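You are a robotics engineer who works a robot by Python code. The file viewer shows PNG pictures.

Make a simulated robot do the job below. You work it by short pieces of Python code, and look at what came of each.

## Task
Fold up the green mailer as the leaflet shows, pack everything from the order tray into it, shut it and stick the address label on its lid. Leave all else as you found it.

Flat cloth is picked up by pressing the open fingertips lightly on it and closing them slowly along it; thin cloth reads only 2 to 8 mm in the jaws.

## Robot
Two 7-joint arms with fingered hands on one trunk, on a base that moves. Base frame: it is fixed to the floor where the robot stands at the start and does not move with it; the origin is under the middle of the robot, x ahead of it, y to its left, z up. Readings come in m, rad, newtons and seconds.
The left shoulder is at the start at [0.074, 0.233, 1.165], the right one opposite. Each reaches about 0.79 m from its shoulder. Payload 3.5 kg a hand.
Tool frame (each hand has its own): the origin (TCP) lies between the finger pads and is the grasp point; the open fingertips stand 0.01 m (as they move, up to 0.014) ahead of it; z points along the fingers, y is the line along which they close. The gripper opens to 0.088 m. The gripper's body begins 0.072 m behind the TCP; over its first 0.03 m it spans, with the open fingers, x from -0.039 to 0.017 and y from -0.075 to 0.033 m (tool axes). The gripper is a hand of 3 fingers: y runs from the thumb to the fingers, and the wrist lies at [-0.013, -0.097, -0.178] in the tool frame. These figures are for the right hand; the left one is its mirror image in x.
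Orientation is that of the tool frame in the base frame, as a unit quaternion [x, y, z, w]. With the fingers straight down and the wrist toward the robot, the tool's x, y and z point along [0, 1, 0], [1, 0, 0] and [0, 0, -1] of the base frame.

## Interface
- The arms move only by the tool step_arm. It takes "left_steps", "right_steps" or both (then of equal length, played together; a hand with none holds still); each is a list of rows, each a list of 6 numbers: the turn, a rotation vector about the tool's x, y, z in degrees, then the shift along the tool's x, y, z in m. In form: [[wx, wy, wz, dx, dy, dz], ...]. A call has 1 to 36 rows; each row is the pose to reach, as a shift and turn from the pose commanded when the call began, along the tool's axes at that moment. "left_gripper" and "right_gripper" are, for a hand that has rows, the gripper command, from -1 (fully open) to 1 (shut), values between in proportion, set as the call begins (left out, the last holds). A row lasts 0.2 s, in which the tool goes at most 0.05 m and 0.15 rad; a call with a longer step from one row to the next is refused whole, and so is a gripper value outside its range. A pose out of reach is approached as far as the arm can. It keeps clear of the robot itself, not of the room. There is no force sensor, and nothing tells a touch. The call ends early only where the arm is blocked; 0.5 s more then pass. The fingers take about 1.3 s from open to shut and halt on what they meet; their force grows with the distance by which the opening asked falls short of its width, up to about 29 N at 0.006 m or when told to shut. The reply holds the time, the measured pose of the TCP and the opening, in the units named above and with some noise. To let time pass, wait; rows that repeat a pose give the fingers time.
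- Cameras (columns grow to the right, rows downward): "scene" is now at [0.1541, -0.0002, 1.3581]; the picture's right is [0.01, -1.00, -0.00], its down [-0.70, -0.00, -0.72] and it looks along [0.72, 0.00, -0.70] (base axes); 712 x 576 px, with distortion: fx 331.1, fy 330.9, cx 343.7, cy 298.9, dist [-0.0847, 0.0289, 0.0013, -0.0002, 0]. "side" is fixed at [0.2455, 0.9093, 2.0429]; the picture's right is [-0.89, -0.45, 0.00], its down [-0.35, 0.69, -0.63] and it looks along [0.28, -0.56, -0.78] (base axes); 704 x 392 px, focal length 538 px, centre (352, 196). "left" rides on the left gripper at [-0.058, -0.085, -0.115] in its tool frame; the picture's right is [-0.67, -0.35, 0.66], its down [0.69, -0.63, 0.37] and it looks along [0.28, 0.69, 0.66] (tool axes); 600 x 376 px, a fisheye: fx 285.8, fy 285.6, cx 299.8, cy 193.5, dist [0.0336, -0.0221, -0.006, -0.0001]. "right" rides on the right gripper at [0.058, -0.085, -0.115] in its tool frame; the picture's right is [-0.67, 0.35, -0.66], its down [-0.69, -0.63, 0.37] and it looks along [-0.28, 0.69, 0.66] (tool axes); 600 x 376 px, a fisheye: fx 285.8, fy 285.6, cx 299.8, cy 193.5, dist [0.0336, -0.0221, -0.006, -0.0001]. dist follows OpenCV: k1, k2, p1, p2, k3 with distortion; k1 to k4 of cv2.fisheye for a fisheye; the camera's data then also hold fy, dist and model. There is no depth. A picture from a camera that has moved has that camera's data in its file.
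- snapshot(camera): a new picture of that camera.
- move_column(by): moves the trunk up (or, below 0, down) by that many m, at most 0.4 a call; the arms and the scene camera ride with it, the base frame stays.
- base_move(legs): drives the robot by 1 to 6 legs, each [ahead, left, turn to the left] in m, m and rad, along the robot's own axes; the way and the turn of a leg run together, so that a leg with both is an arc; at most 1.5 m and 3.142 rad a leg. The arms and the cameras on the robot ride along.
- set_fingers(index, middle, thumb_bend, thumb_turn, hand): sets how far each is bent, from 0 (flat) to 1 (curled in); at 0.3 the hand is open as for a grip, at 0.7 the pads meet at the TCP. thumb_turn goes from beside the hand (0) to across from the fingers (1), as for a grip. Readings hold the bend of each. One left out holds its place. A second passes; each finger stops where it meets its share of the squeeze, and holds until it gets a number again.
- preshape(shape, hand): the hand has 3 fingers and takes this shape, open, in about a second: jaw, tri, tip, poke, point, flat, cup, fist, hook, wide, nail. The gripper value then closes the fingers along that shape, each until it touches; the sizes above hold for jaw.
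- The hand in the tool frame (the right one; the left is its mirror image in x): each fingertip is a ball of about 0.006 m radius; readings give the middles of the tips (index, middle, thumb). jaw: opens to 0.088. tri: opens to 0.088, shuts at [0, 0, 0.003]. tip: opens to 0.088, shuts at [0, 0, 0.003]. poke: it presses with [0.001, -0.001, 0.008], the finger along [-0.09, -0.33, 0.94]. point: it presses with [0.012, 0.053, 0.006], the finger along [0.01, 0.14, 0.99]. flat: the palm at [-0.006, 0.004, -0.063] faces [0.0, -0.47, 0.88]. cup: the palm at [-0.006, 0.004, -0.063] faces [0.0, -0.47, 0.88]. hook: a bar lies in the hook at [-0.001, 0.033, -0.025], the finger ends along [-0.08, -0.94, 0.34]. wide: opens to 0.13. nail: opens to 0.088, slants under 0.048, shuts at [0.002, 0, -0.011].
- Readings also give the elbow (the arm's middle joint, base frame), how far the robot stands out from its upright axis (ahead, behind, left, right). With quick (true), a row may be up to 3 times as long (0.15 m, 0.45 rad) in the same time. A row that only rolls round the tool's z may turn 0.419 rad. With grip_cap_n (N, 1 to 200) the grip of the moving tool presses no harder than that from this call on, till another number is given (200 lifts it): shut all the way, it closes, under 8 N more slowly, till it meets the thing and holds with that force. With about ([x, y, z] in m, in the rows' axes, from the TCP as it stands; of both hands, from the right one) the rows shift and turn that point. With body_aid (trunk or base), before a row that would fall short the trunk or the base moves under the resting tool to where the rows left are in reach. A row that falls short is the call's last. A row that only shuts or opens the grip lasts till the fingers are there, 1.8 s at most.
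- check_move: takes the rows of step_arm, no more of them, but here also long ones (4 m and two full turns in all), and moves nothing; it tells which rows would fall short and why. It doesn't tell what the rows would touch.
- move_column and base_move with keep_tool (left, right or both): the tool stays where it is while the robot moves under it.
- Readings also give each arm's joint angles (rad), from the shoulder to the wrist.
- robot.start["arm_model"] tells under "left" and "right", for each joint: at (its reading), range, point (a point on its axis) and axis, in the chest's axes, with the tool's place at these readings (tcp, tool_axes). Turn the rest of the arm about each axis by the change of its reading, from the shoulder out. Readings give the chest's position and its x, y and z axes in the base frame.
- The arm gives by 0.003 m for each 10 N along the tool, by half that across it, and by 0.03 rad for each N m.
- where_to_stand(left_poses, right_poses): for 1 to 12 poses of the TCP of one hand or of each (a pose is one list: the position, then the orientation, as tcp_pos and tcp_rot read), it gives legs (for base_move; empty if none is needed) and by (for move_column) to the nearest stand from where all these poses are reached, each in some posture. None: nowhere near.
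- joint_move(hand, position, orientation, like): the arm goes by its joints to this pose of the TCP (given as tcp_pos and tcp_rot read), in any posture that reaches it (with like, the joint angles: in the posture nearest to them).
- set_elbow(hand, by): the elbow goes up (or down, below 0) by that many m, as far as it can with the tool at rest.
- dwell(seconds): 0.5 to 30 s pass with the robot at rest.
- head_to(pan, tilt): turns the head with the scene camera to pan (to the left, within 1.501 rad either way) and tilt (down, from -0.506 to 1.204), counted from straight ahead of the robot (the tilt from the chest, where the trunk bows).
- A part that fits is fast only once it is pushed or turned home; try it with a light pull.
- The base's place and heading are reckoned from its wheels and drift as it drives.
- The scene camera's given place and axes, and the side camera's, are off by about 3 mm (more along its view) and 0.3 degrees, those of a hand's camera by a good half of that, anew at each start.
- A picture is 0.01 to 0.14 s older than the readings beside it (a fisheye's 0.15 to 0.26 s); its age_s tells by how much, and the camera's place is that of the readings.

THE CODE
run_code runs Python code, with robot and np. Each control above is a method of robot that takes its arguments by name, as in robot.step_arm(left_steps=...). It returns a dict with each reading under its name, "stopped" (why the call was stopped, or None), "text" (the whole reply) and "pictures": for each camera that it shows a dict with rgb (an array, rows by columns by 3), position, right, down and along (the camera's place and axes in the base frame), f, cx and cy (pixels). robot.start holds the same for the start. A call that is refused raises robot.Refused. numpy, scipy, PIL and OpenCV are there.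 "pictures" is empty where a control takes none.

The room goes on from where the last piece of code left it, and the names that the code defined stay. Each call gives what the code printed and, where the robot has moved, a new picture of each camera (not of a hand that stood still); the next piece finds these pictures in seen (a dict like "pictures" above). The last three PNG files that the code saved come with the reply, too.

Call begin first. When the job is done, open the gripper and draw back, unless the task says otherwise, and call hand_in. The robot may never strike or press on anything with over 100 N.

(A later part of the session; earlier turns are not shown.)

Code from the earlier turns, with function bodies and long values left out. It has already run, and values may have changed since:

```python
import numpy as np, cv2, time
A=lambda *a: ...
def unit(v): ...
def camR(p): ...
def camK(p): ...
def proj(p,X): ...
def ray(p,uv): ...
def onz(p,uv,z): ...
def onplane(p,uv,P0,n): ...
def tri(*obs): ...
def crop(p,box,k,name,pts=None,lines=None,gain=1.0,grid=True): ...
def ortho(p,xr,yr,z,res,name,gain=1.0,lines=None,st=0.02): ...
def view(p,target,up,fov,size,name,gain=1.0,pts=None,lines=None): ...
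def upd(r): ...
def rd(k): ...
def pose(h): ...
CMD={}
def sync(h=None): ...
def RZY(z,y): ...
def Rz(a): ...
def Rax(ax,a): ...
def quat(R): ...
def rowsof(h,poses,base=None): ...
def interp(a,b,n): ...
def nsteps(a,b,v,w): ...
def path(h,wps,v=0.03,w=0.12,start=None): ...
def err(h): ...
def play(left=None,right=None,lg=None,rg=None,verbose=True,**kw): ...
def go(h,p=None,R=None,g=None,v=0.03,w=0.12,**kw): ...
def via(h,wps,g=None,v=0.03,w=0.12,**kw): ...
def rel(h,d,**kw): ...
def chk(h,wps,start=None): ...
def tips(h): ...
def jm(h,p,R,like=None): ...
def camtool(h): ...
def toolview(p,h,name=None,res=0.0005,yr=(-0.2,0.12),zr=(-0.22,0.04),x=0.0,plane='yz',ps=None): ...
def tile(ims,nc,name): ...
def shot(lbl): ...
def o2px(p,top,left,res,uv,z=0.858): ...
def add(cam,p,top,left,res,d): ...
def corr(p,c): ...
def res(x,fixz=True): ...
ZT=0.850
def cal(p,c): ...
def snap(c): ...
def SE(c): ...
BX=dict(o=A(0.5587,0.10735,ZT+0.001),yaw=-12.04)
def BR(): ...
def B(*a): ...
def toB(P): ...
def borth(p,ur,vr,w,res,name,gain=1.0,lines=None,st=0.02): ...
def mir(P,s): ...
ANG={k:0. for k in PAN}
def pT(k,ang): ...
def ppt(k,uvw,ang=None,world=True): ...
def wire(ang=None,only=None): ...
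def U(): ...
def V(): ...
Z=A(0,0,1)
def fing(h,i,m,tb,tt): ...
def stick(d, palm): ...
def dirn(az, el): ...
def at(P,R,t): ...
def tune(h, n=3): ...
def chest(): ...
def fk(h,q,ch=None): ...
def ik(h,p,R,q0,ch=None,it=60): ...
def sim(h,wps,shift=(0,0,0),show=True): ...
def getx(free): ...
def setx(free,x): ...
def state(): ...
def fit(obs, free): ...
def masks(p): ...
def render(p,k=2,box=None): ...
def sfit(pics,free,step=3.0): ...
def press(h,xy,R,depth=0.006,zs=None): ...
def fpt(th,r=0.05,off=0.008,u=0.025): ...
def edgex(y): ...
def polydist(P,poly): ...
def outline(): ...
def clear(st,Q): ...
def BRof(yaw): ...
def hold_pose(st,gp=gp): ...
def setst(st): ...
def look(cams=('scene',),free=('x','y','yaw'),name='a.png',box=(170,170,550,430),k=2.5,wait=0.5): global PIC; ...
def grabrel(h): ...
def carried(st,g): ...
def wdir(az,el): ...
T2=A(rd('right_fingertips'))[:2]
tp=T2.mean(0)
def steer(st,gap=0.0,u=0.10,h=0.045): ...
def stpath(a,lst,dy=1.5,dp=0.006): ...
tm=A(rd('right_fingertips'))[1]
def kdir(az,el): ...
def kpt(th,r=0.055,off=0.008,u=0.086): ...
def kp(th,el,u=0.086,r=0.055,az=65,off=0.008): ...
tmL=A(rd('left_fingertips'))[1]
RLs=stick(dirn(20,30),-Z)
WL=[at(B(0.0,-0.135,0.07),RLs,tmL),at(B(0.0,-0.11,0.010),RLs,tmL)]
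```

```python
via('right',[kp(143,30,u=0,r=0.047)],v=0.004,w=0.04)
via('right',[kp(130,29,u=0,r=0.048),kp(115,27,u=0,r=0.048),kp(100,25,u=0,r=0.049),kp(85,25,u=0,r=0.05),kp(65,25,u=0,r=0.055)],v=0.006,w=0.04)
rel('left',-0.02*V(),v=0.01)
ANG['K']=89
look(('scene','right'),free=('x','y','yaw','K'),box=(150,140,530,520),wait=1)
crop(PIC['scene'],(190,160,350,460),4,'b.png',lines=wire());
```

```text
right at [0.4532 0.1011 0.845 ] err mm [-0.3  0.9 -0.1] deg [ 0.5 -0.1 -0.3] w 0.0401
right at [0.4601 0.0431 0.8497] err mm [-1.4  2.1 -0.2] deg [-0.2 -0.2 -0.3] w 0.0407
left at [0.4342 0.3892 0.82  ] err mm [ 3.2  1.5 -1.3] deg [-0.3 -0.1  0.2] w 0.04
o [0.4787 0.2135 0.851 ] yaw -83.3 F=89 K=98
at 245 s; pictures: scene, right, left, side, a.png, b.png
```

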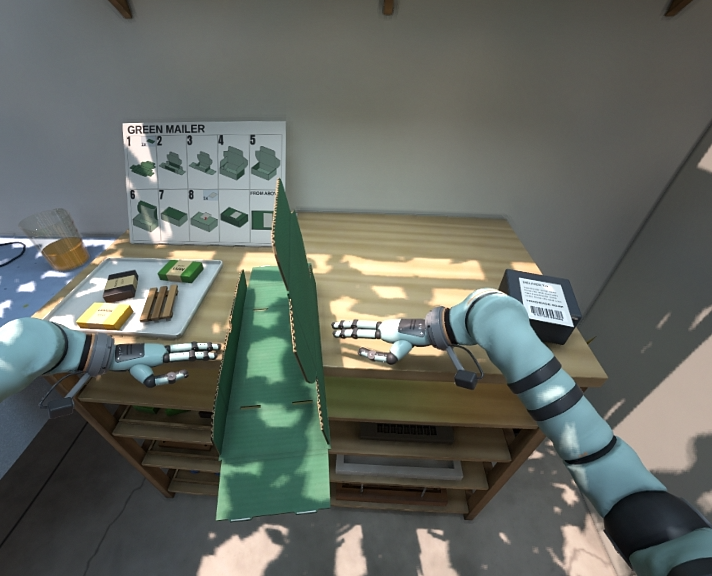

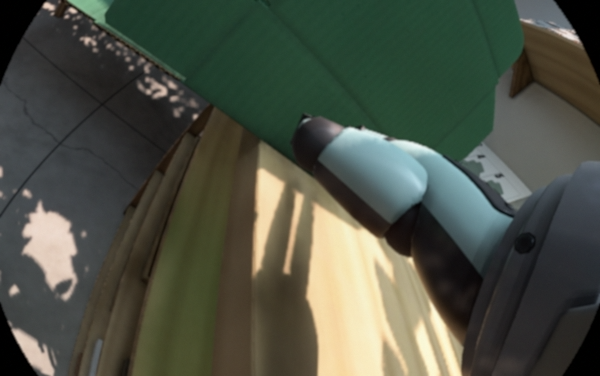

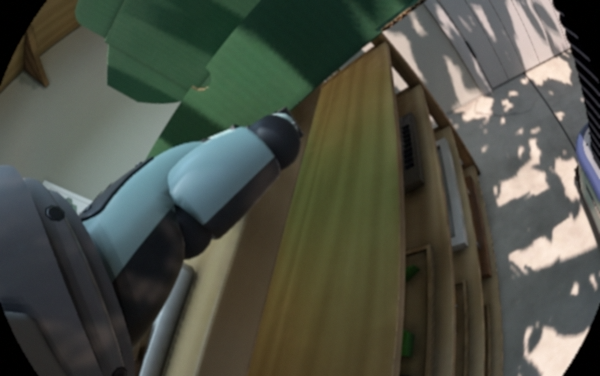

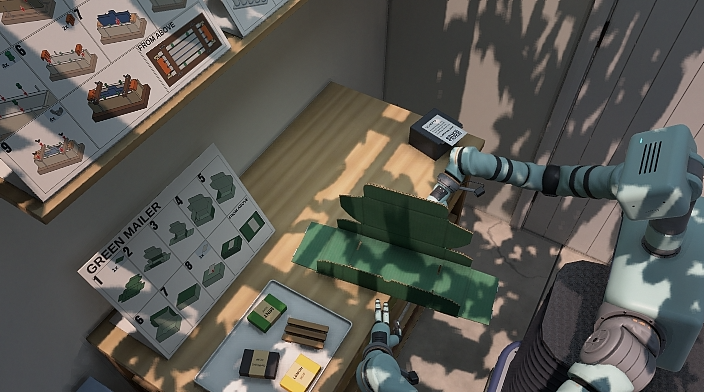

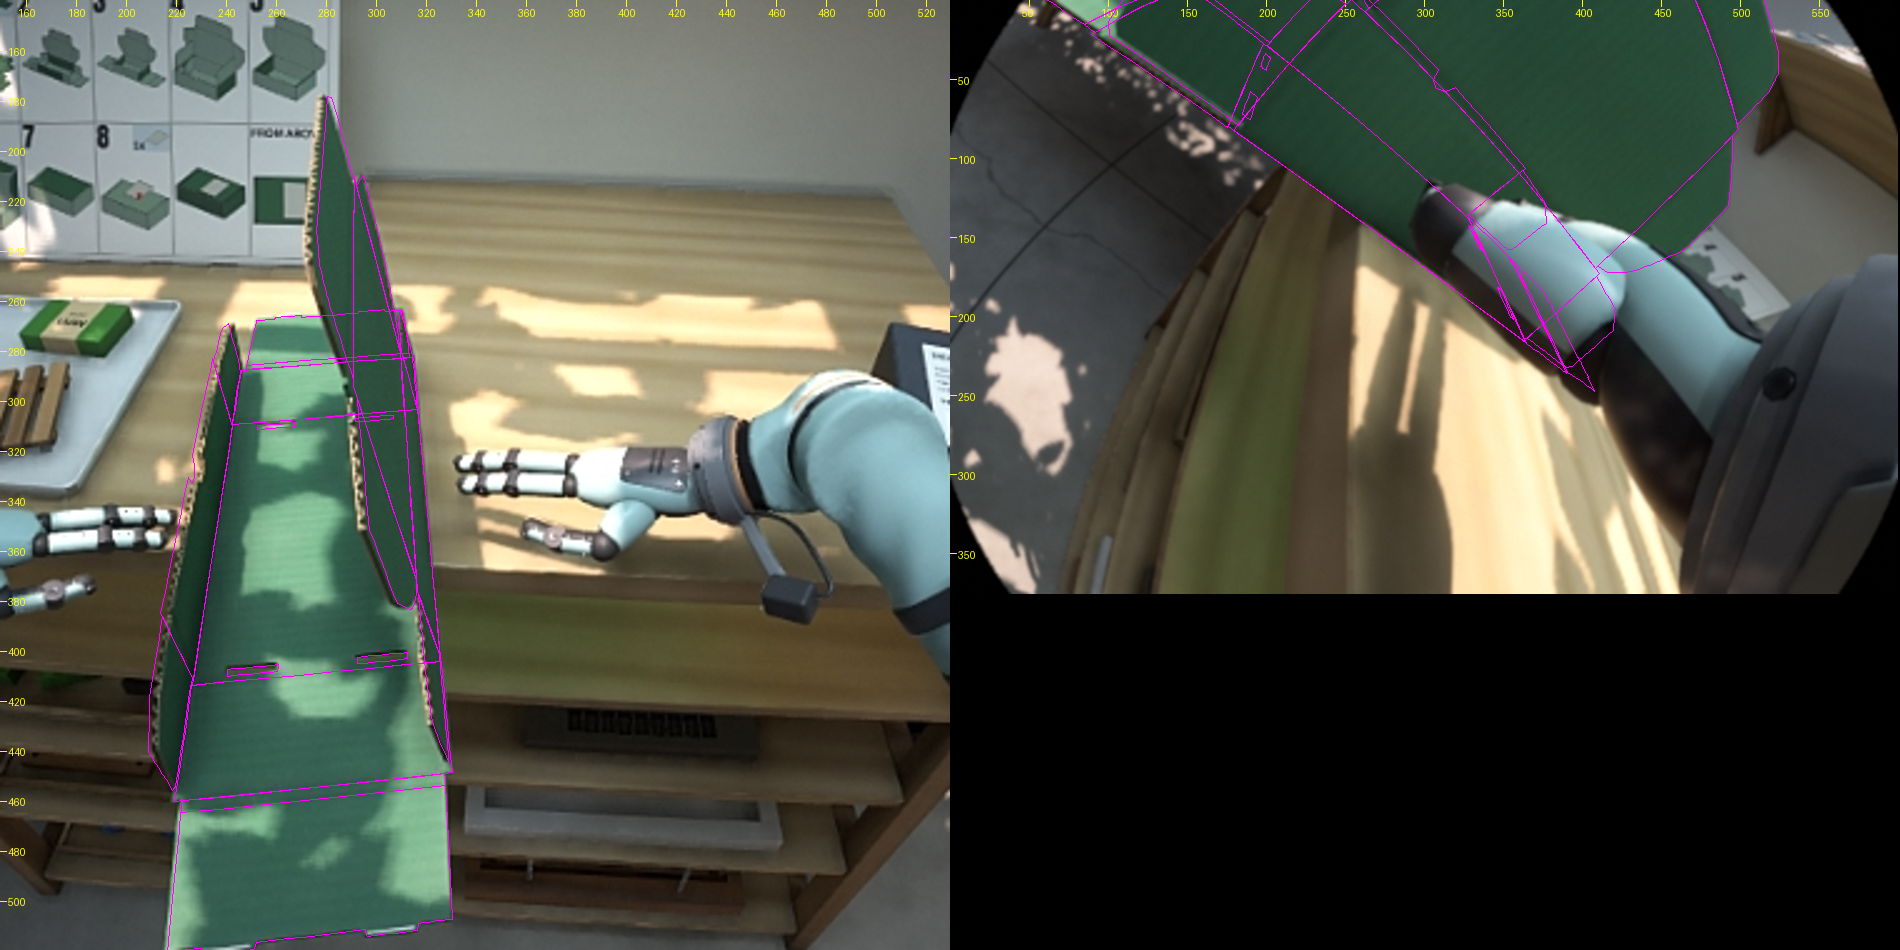

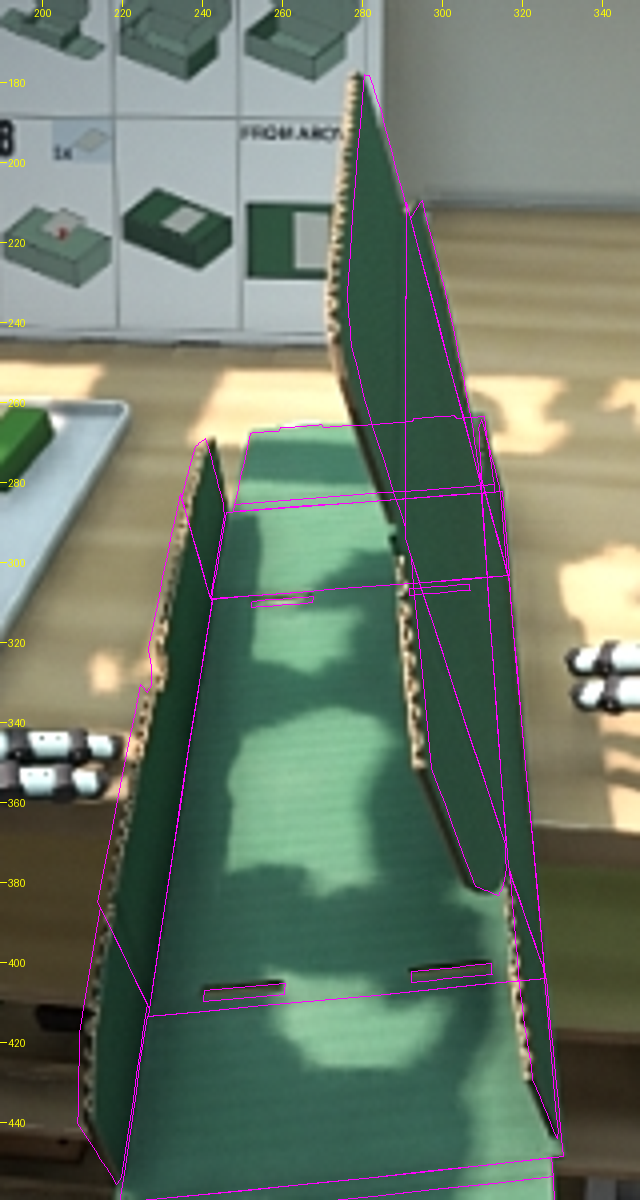

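```python
ANG['F']=92; ANG['K']=99
rel('left',-0.02*V()+0.13*Z)
upd(robot.preshape(shape='jaw',hand='left'))
st0=(BX['o'][0],BX['o'][1],BX['yaw'])
gp=A(-0.07,-0.073,0.038)
P,R=hold_pose(st0,gp)
go('left',P+0.07*Z,R,g=0.2)
go('left',P,R,v=0.015)
go('left',g=1,grip_cap_n=15); go('left')
PATH=[(0.495,0.185,-75),(0.51,0.14,-58),(0.515,0.11,-42),(0.51,0.095,-22),(0.492,0.10,-2.7)]
Q=outline(); sp=stpath(st0,PATH); print([min(clear(s,Q).values()) for s in sp[::4]])
def steer2(st,gap=0.0,h=0.045,u=0.095):
    f=(st[2]+83)/80; R=stick(wdir(-18+48*f,38),-Z); Rb=BRof(st[2]); off=((T2-tp)@R.T@Rb[:,1]).max()
    return at(A(st[0],st[1],ZT+0.001)+Rb@A(u,0.0745-0.007-0.009-off-gap,h),R,tp)
Wa=[at(B(0.10,0.20,0.10),stick(kdir(65,25),-Z),tm),at(B(0.215,0.17,0.12),stick(wdir(40,38),-Z),tm),at(B(0.215,0.02,0.12),stick(wdir(0,45),-Z),tm),steer2(st0,0.025,h=0.06),steer2(st0,0.003)]
print(chk('right',Wa)); sim('right',Wa+[steer2(s) for s in PATH])
```

```text
left at [0.4328 0.4078 0.9505] err mm [ 4.2  0.2 -0.8] deg [-0.1 -0.   0.3] w 0.04
left at [0.542  0.2951 0.9582] err mm [ 2.4  0.9 -0.8] deg [-0.2 -0.   0.3] w 0.0354
left at [0.5429 0.2955 0.8875] err mm [ 3.3  1.3 -1.5] deg [-0.2 -0.   0.4] w 0.0354
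left at [0.5421 0.2944 0.8876] err mm [ 2.5  0.2 -1.4] deg [-0.2 -0.1  0.3] w 0.0
left at [0.542  0.2944 0.8877] err mm [ 2.4  0.2 -1.3] deg [-0.2 -0.1  0.3] w 0.0
[0.071, 0.067, 0.061, 0.055, 0.051, 0.046, 0.041, 0.039, 0.034, 0.031, 0.03, 0.029, 0.029, 0.03]
right hand would fall short: row 2, 3, 4, 5 (row 2: joint 4 at its end (1 is at the shoulder); short by 0.079 m and 0.297 rad; the last pose is in reach with the trunk moved by -0.05 m; with body_aid the robot looks for a place from which the rows are in reach)
right fingertips at the last pose, as now bent (base frame): [[0.387, 0.168, 0.897], [0.389, 0.149, 0.893], [0.346, 0.205, 0.909]]
 q [ 0.56  0.85 -0.09  2.02  2.01 -1.47 -0.14] miss 0.000 margin 0.49 elbow [ 0.11 -0.35  0.91]
 q [ 0.61  1.16 -0.21  2.51  1.6  -1.76  1.38] miss 0.138 margin 0.00 elbow [ 0.11 -0.4   0.98]
 q [ 2.55  0.29 -1.58  2.25  1.99 -1.62  2.99] miss 0.136 margin 0.02 elbow [ 0.21 -0.03  1.31]
 q [ 2.6  -0.   -2.03  1.77  1.96 -1.32  2.89] miss 0.000 margin 0.11 elbow [0.18 0.05 1.27]
 q [ 2.62 -0.01 -2.1   1.84  1.89 -1.21  2.93] miss 0.000 margin 0.07 elbow [0.18 0.05 1.27]
 q [ 2.6   0.12 -2.21  2.    1.62 -1.1   2.95] miss 0.000 margin 0.05 elbow [0.2  0.02 1.29]
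 q [ 2.34  0.55 -2.22  2.18  1.2  -1.25  2.81] miss 0.000 margin 0.19 elbow [ 0.26 -0.12  1.26]
 q [ 2.21  0.87 -2.23  2.19  0.91 -1.09  2.46] miss 0.000 margin 0.32 elbow [ 0.25 -0.22  1.24]
 q [ 2.13  1.05 -2.23  2.08  0.72 -0.74  2.04] miss 0.000 margin 0.34 elbow [ 0.24 -0.28  1.22]
 q [ 2.11  1.06 -2.24  1.93  0.68 -0.42  1.72] miss 0.000 margin 0.33 elbow [ 0.24 -0.28  1.22]
at 254 s; pictures: scene, left, side
```

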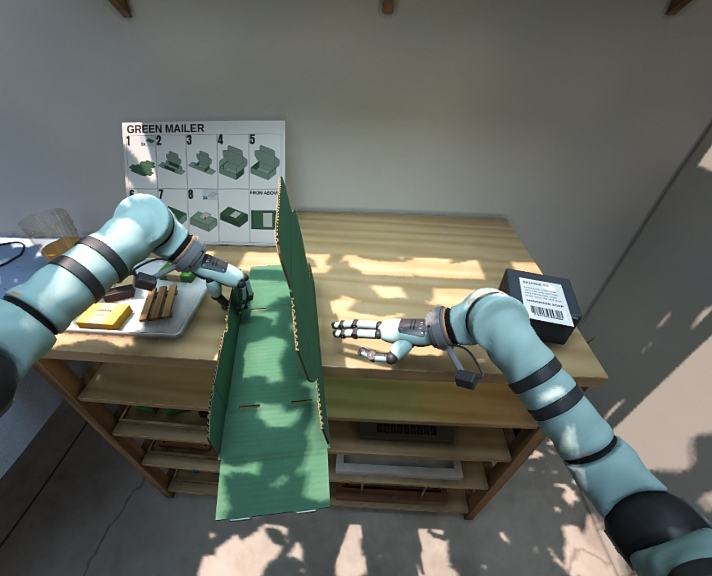

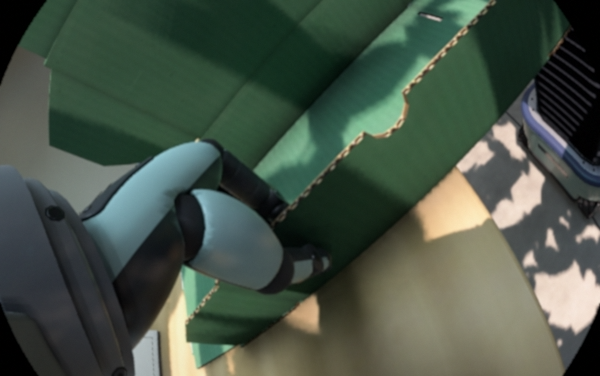

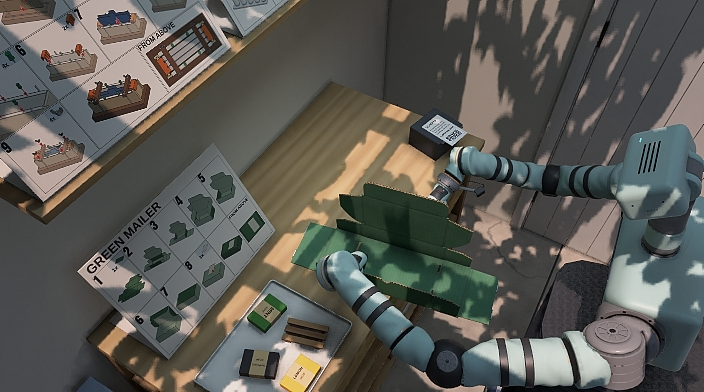

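```python
def steer2(st,gap=0.0,h=-0.013,u=0.235,el=62):
    f=(st[2]+83)/80; R=stick(wdir(65-25*f,el),-Z); Rb=BRof(st[2]); d=wdir(65-25*f,el)
    # where the finger shafts cross the card's plane
    C=(T2-tp)@R.T; C=C+np.outer((-h-C[:,2])/d[2],d); off=(C@Rb[:,1]).max()
    return at(A(st[0],st[1],ZT+0.001)+Rb@A(u,-0.069-0.008-off-gap,h),R,tp)
R1=stick(wdir(65,62),-Z)
Wa=[at(B(0.06,0.20,0.09),stick(kdir(65,35),-Z),tp),at(B(0.235,0.18,0.05),R1,tp),at(B(0.235,-0.11,0.04),R1,tp),steer2(st0,0.015),steer2(st0,0.002)]
print(chk('right',Wa+[steer2(s) for s in PATH])); sim('right',Wa+[steer2(s) for s in PATH])
```

```text
every row is in reach
right fingertips at the last pose, as now bent (base frame): [[0.392, -0.126, 0.841], [0.408, -0.135, 0.834], [0.346, -0.135, 0.872]]
 q [ 0.81  0.86 -0.24  1.82  2.   -1.61 -0.05] miss 0.000 margin 0.69 elbow [ 0.17 -0.33  0.94]
 q [ 0.92  1.19 -0.51  2.51  2.05 -1.84  0.86] miss 0.004 margin 0.00 elbow [ 0.16 -0.38  1.02]
 q [ 1.5   0.21 -1.08  2.02  1.77 -2.02  1.51] miss 0.004 margin 0.49 elbow [ 0.28 -0.09  1.01]
 q [ 1.34  0.22 -1.15  2.03  1.6  -1.99  1.42] miss 0.000 margin 0.49 elbow [ 0.27 -0.1   0.97]
 q [ 1.33  0.26 -1.14  2.07  1.61 -1.99  1.42] miss 0.000 margin 0.44 elbow [ 0.27 -0.12  0.97]
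 q [ 1.26  0.46 -1.11  2.25  1.64 -2.    1.44] miss 0.000 margin 0.26 elbow [ 0.26 -0.18  0.96]
 q [ 1.04  0.85 -0.93  2.49  1.67 -1.93  1.29] miss 0.000 margin 0.03 elbow [ 0.21 -0.3   0.97]
 q [ 0.76  1.16 -0.63  2.5   1.7  -1.75  0.96] miss 0.000 margin 0.01 elbow [ 0.13 -0.38  0.99]
 q [ 0.55  1.32 -0.38  2.32  1.77 -1.59  0.66] miss 0.000 margin 0.19 elbow [ 0.08 -0.42  1.02]
 q [ 0.6   1.29 -0.38  2.12  1.79 -1.6   0.59] miss 0.000 margin 0.40 elbow [ 0.09 -0.41  1.01]
at 254 s; pictures: scene, side
```

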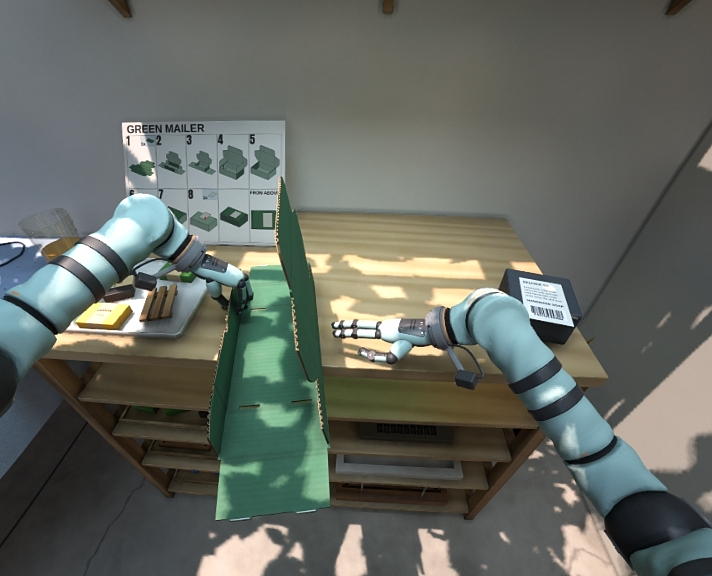

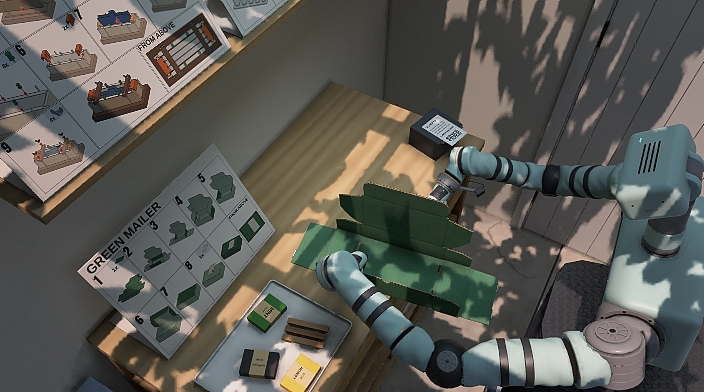

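```python
via('right',Wa[:3],v=0.025); via('right',Wa[3:],v=0.012)
print(toB(tips('right')))
sp=stpath(st0,PATH[:3])
ok=play(left=[hold_pose(s,gp) for s in sp],right=[steer2(s) for s in sp])
setst(PATH[2]); look(('scene','side'),box=(150,140,530,500))
print(clear((BX['o'][0],BX['o'][1],BX['yaw']),Q))
```

```text
right at [0.1954 0.2165 0.8958] err mm [-1.1  0.6 -1.6] deg [-0.4  0.2 -0.2] w 0.0404
right at [0.198  0.1945 0.8434] err mm [-1.2  0.6 -1. ] deg [-0.3  0.  -0.3] w 0.0405
[[ 0.2447 -0.0902 -0.0112]
 [ 0.2256 -0.0851 -0.0183]
 [ 0.2851 -0.067   0.0206]]
left at [0.5104 0.2121 0.8889] err mm [ 2.8  1.2 -0.1] deg [-0.2  0.1 -0.1] w 0.0
right at [ 0.2382 -0.0753  0.8439] err mm [-2.4  0.6 -0.5] deg [-0.1  0.   0.1] w 0.0404
o [0.5167 0.1065 0.851 ] yaw -42.9 F=92 K=99
{'tray': 0.045, 'leaf': 0.079, 'disp': 0.139, 'wall': 0.252}
at 269 s; pictures: scene, right, left, side, a.png
```

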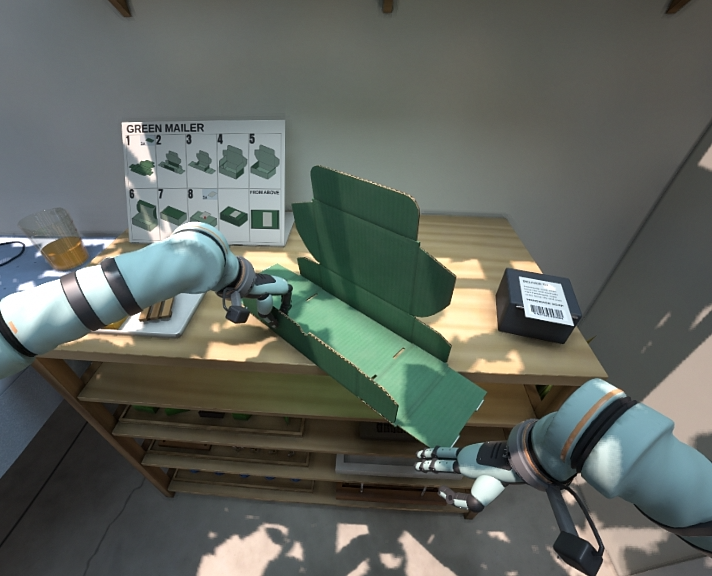

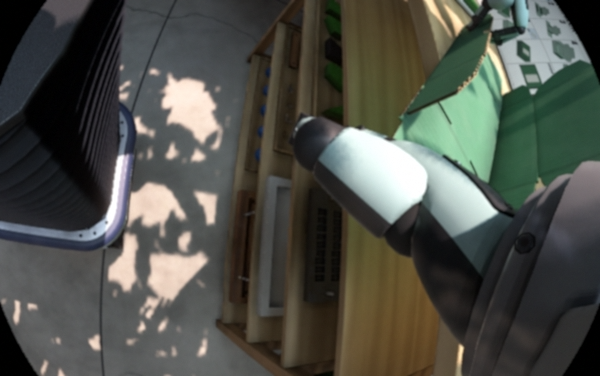

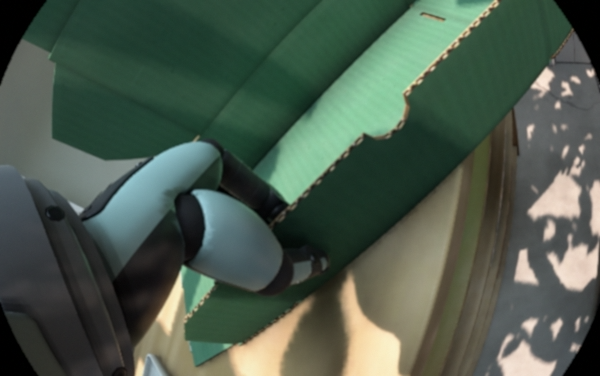

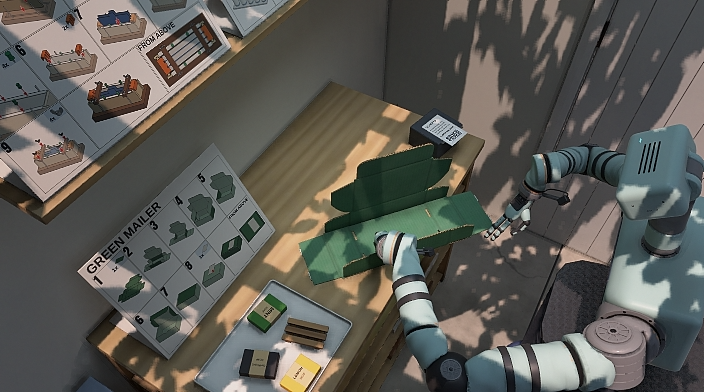

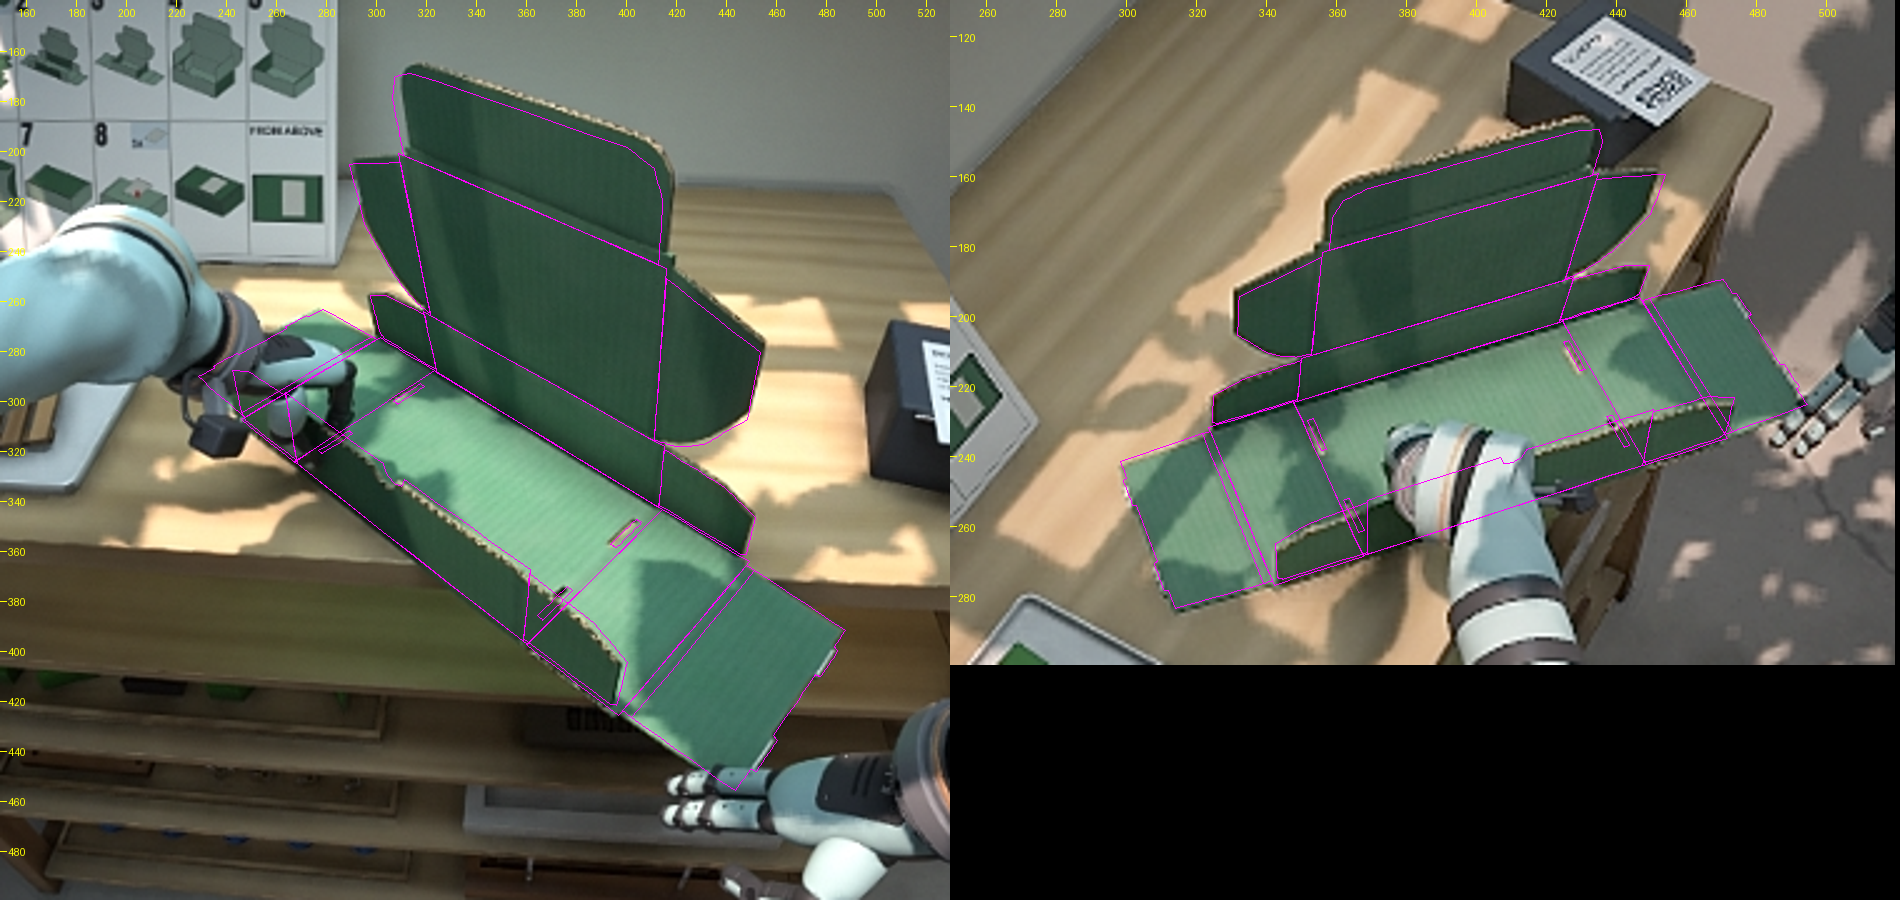

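```python
sp=stpath(PATH[2],PATH[3:])
ok=play(left=[hold_pose(s,gp) for s in sp],right=[steer2(s) for s in sp])
setst(PATH[-1])
go('right',CMD['right'][0]-0.02*V(),v=0.01); rel('right',[0,0,0.11])
go('left',g=0.2); go('left',verbose=False)
rel('left',[0,0,0.06],v=0.015)
go('left',B(-0.2,-0.04,0.13),RZY(-Z,dirn(-30,0)))
look(('scene','left','side','right'),free=('x','y','yaw','K'),box=(170,130,550,420))
print(clear((BX['o'][0],BX['o'][1],BX['yaw']),Q))
```

```text
left at [0.4241 0.1741 0.8889] err mm [ 1.7  0.7 -0.1] deg [-0.2  0.   0. ] w 0.0
right at [ 0.3344 -0.1864  0.8461] err mm [-0.3  1.2  1.7] deg [-0.1 -0.  -0.1] w 0.0405
right at [ 0.3132 -0.1853  0.8447] err mm [-1.5  1.3  0.3] deg [-0.1 -0.1 -0.1] w 0.0405
right at [ 0.3129 -0.1847  0.9535] err mm [-1.8  1.9 -0.9] deg [-0.1 -0.1 -0.1] w 0.0407
left at [0.4241 0.174  0.8891] err mm [1.7 0.6 0.1] deg [-0.2  0.   0. ] w 0.0338
left at [0.4236 0.1731 0.9506] err mm [ 1.2 -0.3  1.6] deg [-0.2  0.   0. ] w 0.0345
left at [0.4648 0.3042 0.98  ] err mm [ 3.3  2.5 -1. ] deg [-0.4 -0.1  0.1] w 0.0345
o [0.4936 0.099  0.851 ] yaw -3.1 F=92 K=96
{'tray': 0.033, 'leaf': 0.245, 'disp': 0.031, 'wall': 0.417}
at 283 s; pictures: scene, right, left, side, a.png
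```

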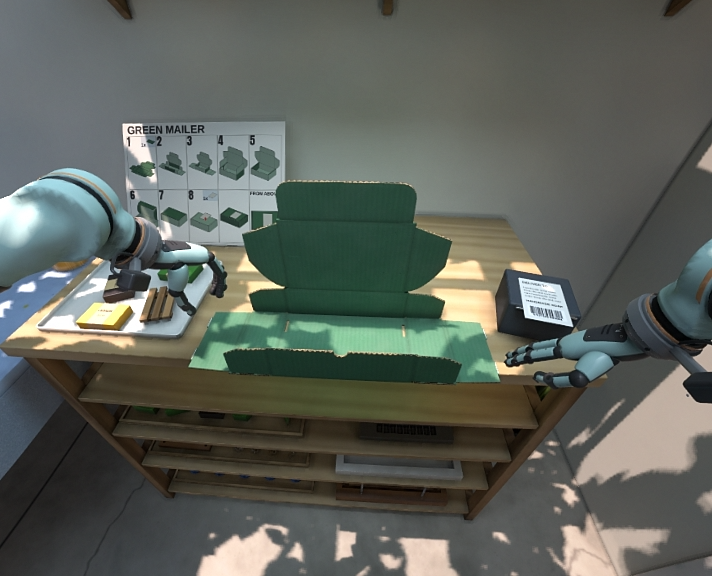

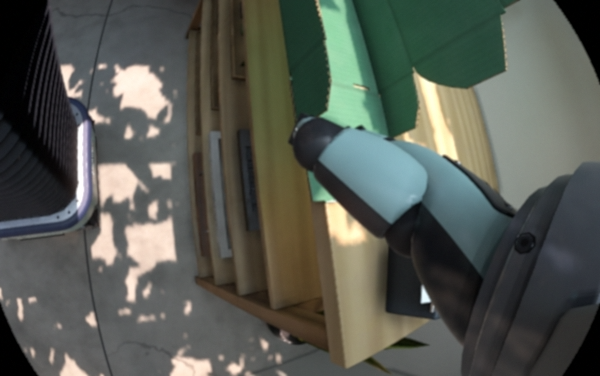

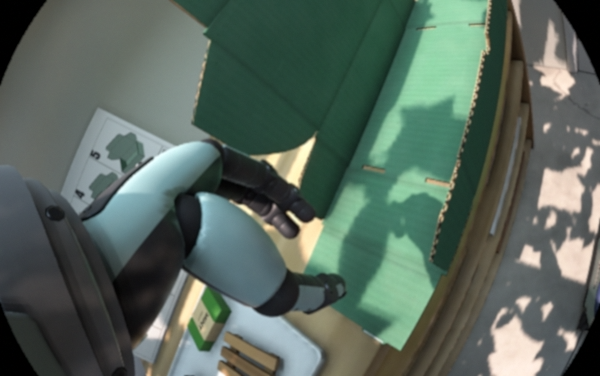

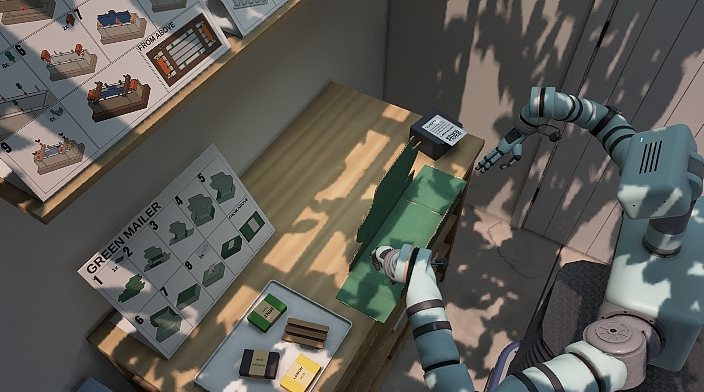

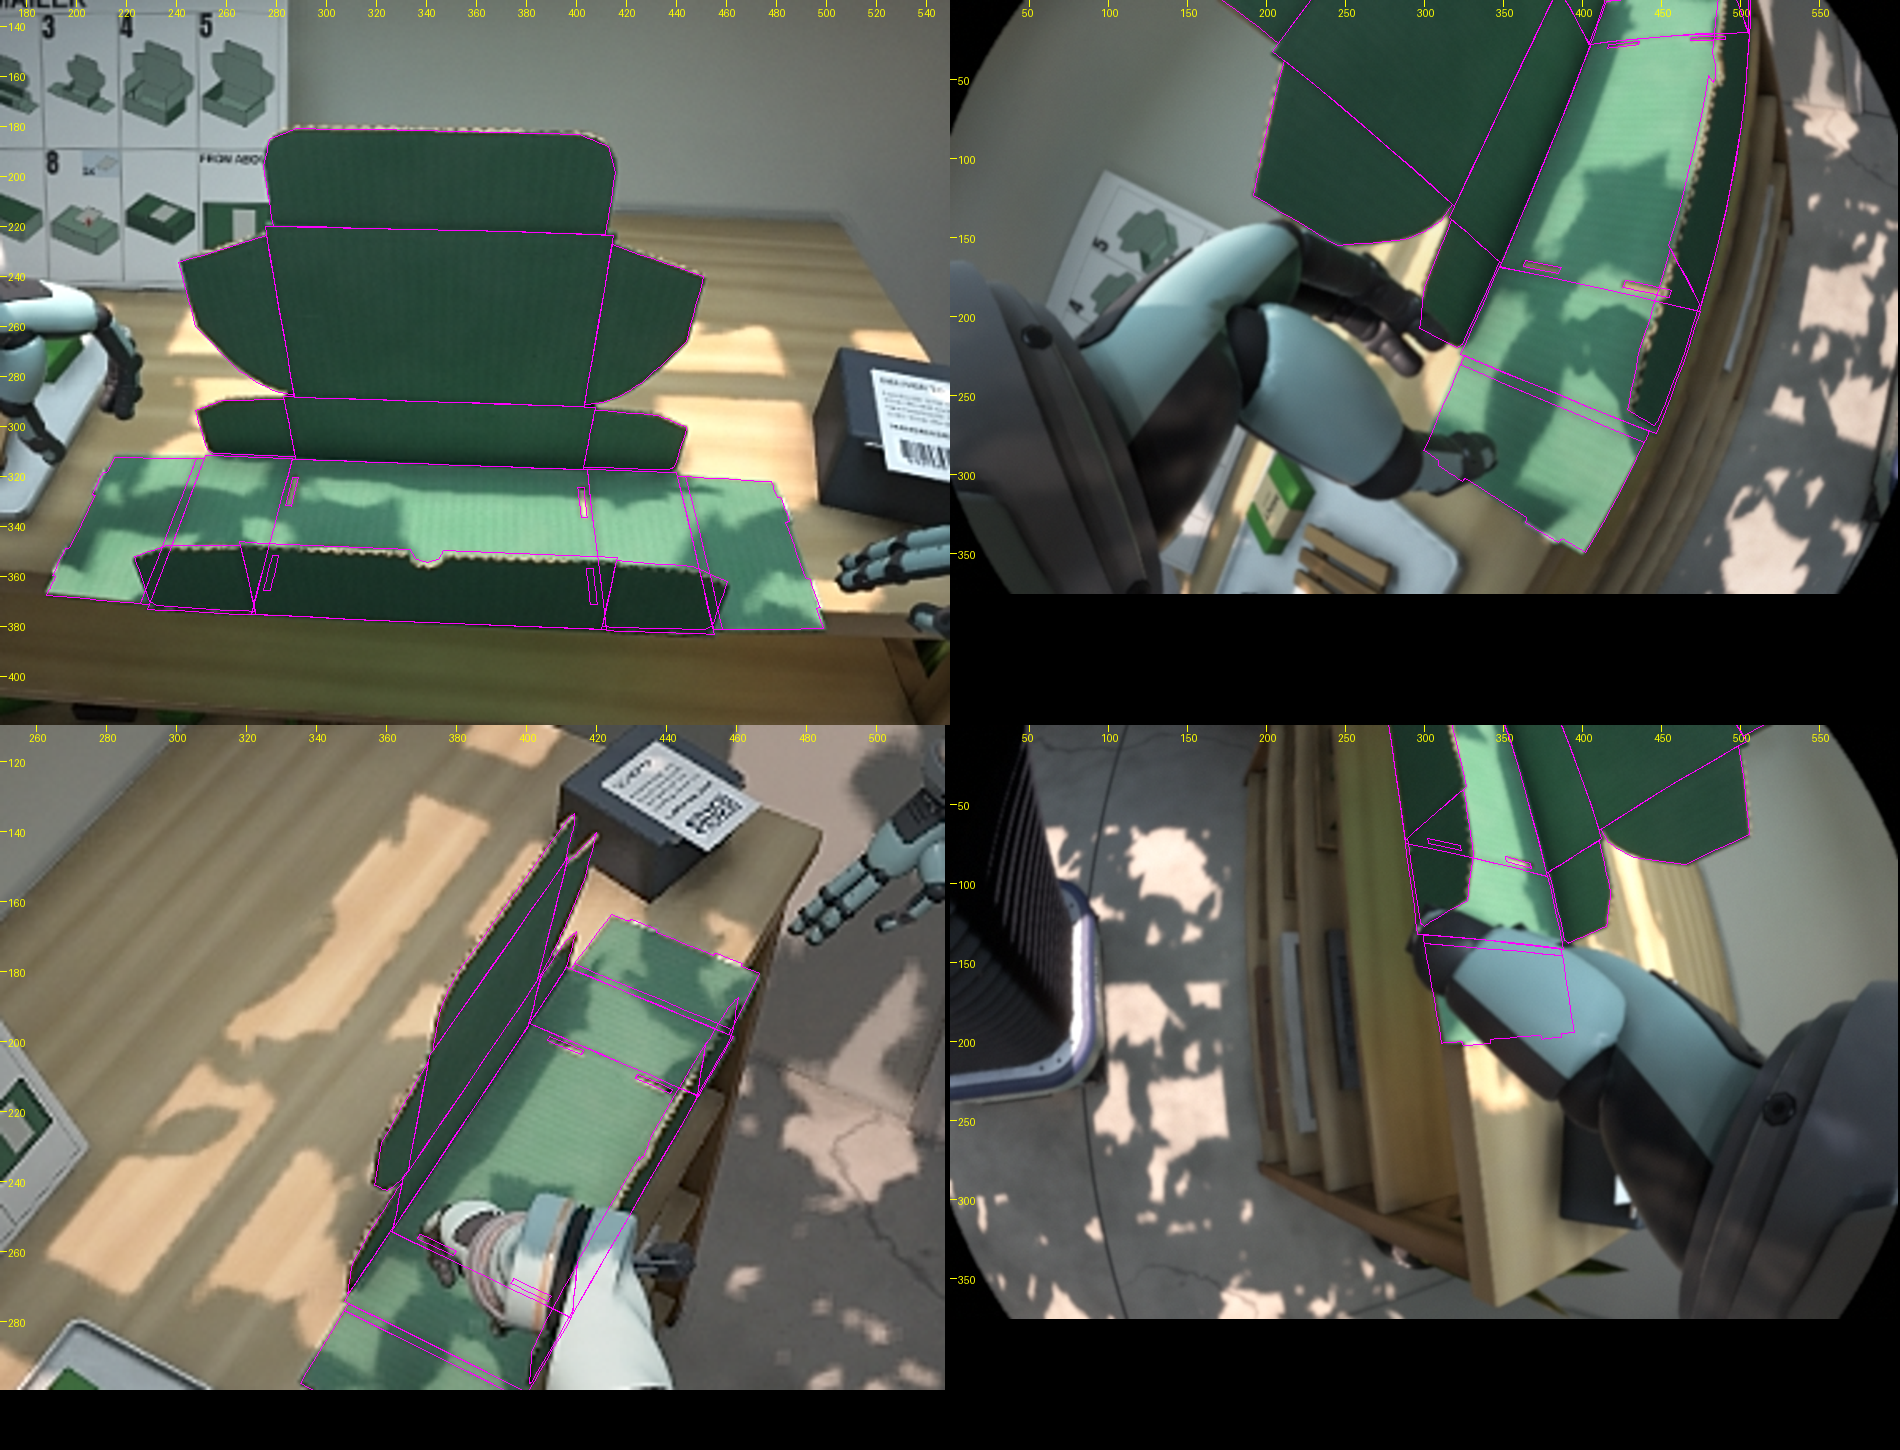

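```python
ANG['F']=90
RL=RZY(-Z,dirn(-15,0))@Rax([1,0,0],-1.2)
via('left',[(B(-0.10,-0.02,0.11),RL),(B(-0.045,0.0,0.10),RL)],g=-0.1,grip_cap_n=200)
press('left',B(-0.045,0.0,0),RL,0.006)
RS=stick(dirn(35,20),-Z)
WW=[at(B(0.16,-0.05,0.13),stick(dirn(35,35),-Z),tm),at(B(0.06,0.035,0.15),RS,tm),at(B(0.06,0.095,0.15),RS,tm)]
print(chk('right',WW))
via('right',WW[:2]); go('right',*WW[2],v=0.008)
ANG['K']=82
look(('scene','side'),free=('K','lid'),box=(170,130,550,420),name='b.png')
go('right',*WW[1],v=0.01)
ANG['K']=91;ANG['lid']=0
look(('scene','side'),free=('K','lid'),box=(170,130,550,420),wait=1.5)
```

```text
left at [0.4977 0.1434 0.9507] err mm [ 1.6 -0.5 -0.3] deg [-0.2 -0.2  0.3] w 0.0471
left at [0.4954 0.1436 0.8632] err mm [-0.7 -0.3  7.7] deg [-0.3  0.3  0.2] w 0.0479
 tips z [0.0092 0.0091 0.0096]
every row is in reach
right fingertips at the last pose, as now bent (base frame): [[0.566, 0.046, 1.0], [0.584, 0.035, 0.999], [0.512, 0.037, 0.996]]
right at [0.4559 0.0064 0.9446] err mm [-2.5  0.7 -2.2] deg [-0.1  0.2 -0.2] w 0.0404
right at [0.5159 0.0033 0.9463] err mm [-2.4  0.9 -0.5] deg [-0.   0.1 -0. ] w 0.0409
o [0.4936 0.099  0.851 ] yaw -3.1 F=90 K=78 lid=1
right at [0.457  0.007  0.9462] err mm [-1.4  1.3 -0.6] deg [-0.  -0.  -0.2] w 0.0405
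o [0.4936 0.099  0.851 ] yaw -3.1 F=90 K=85 lid=-1
at 295 s; pictures: scene, right, left, side, b.png, a.png
```

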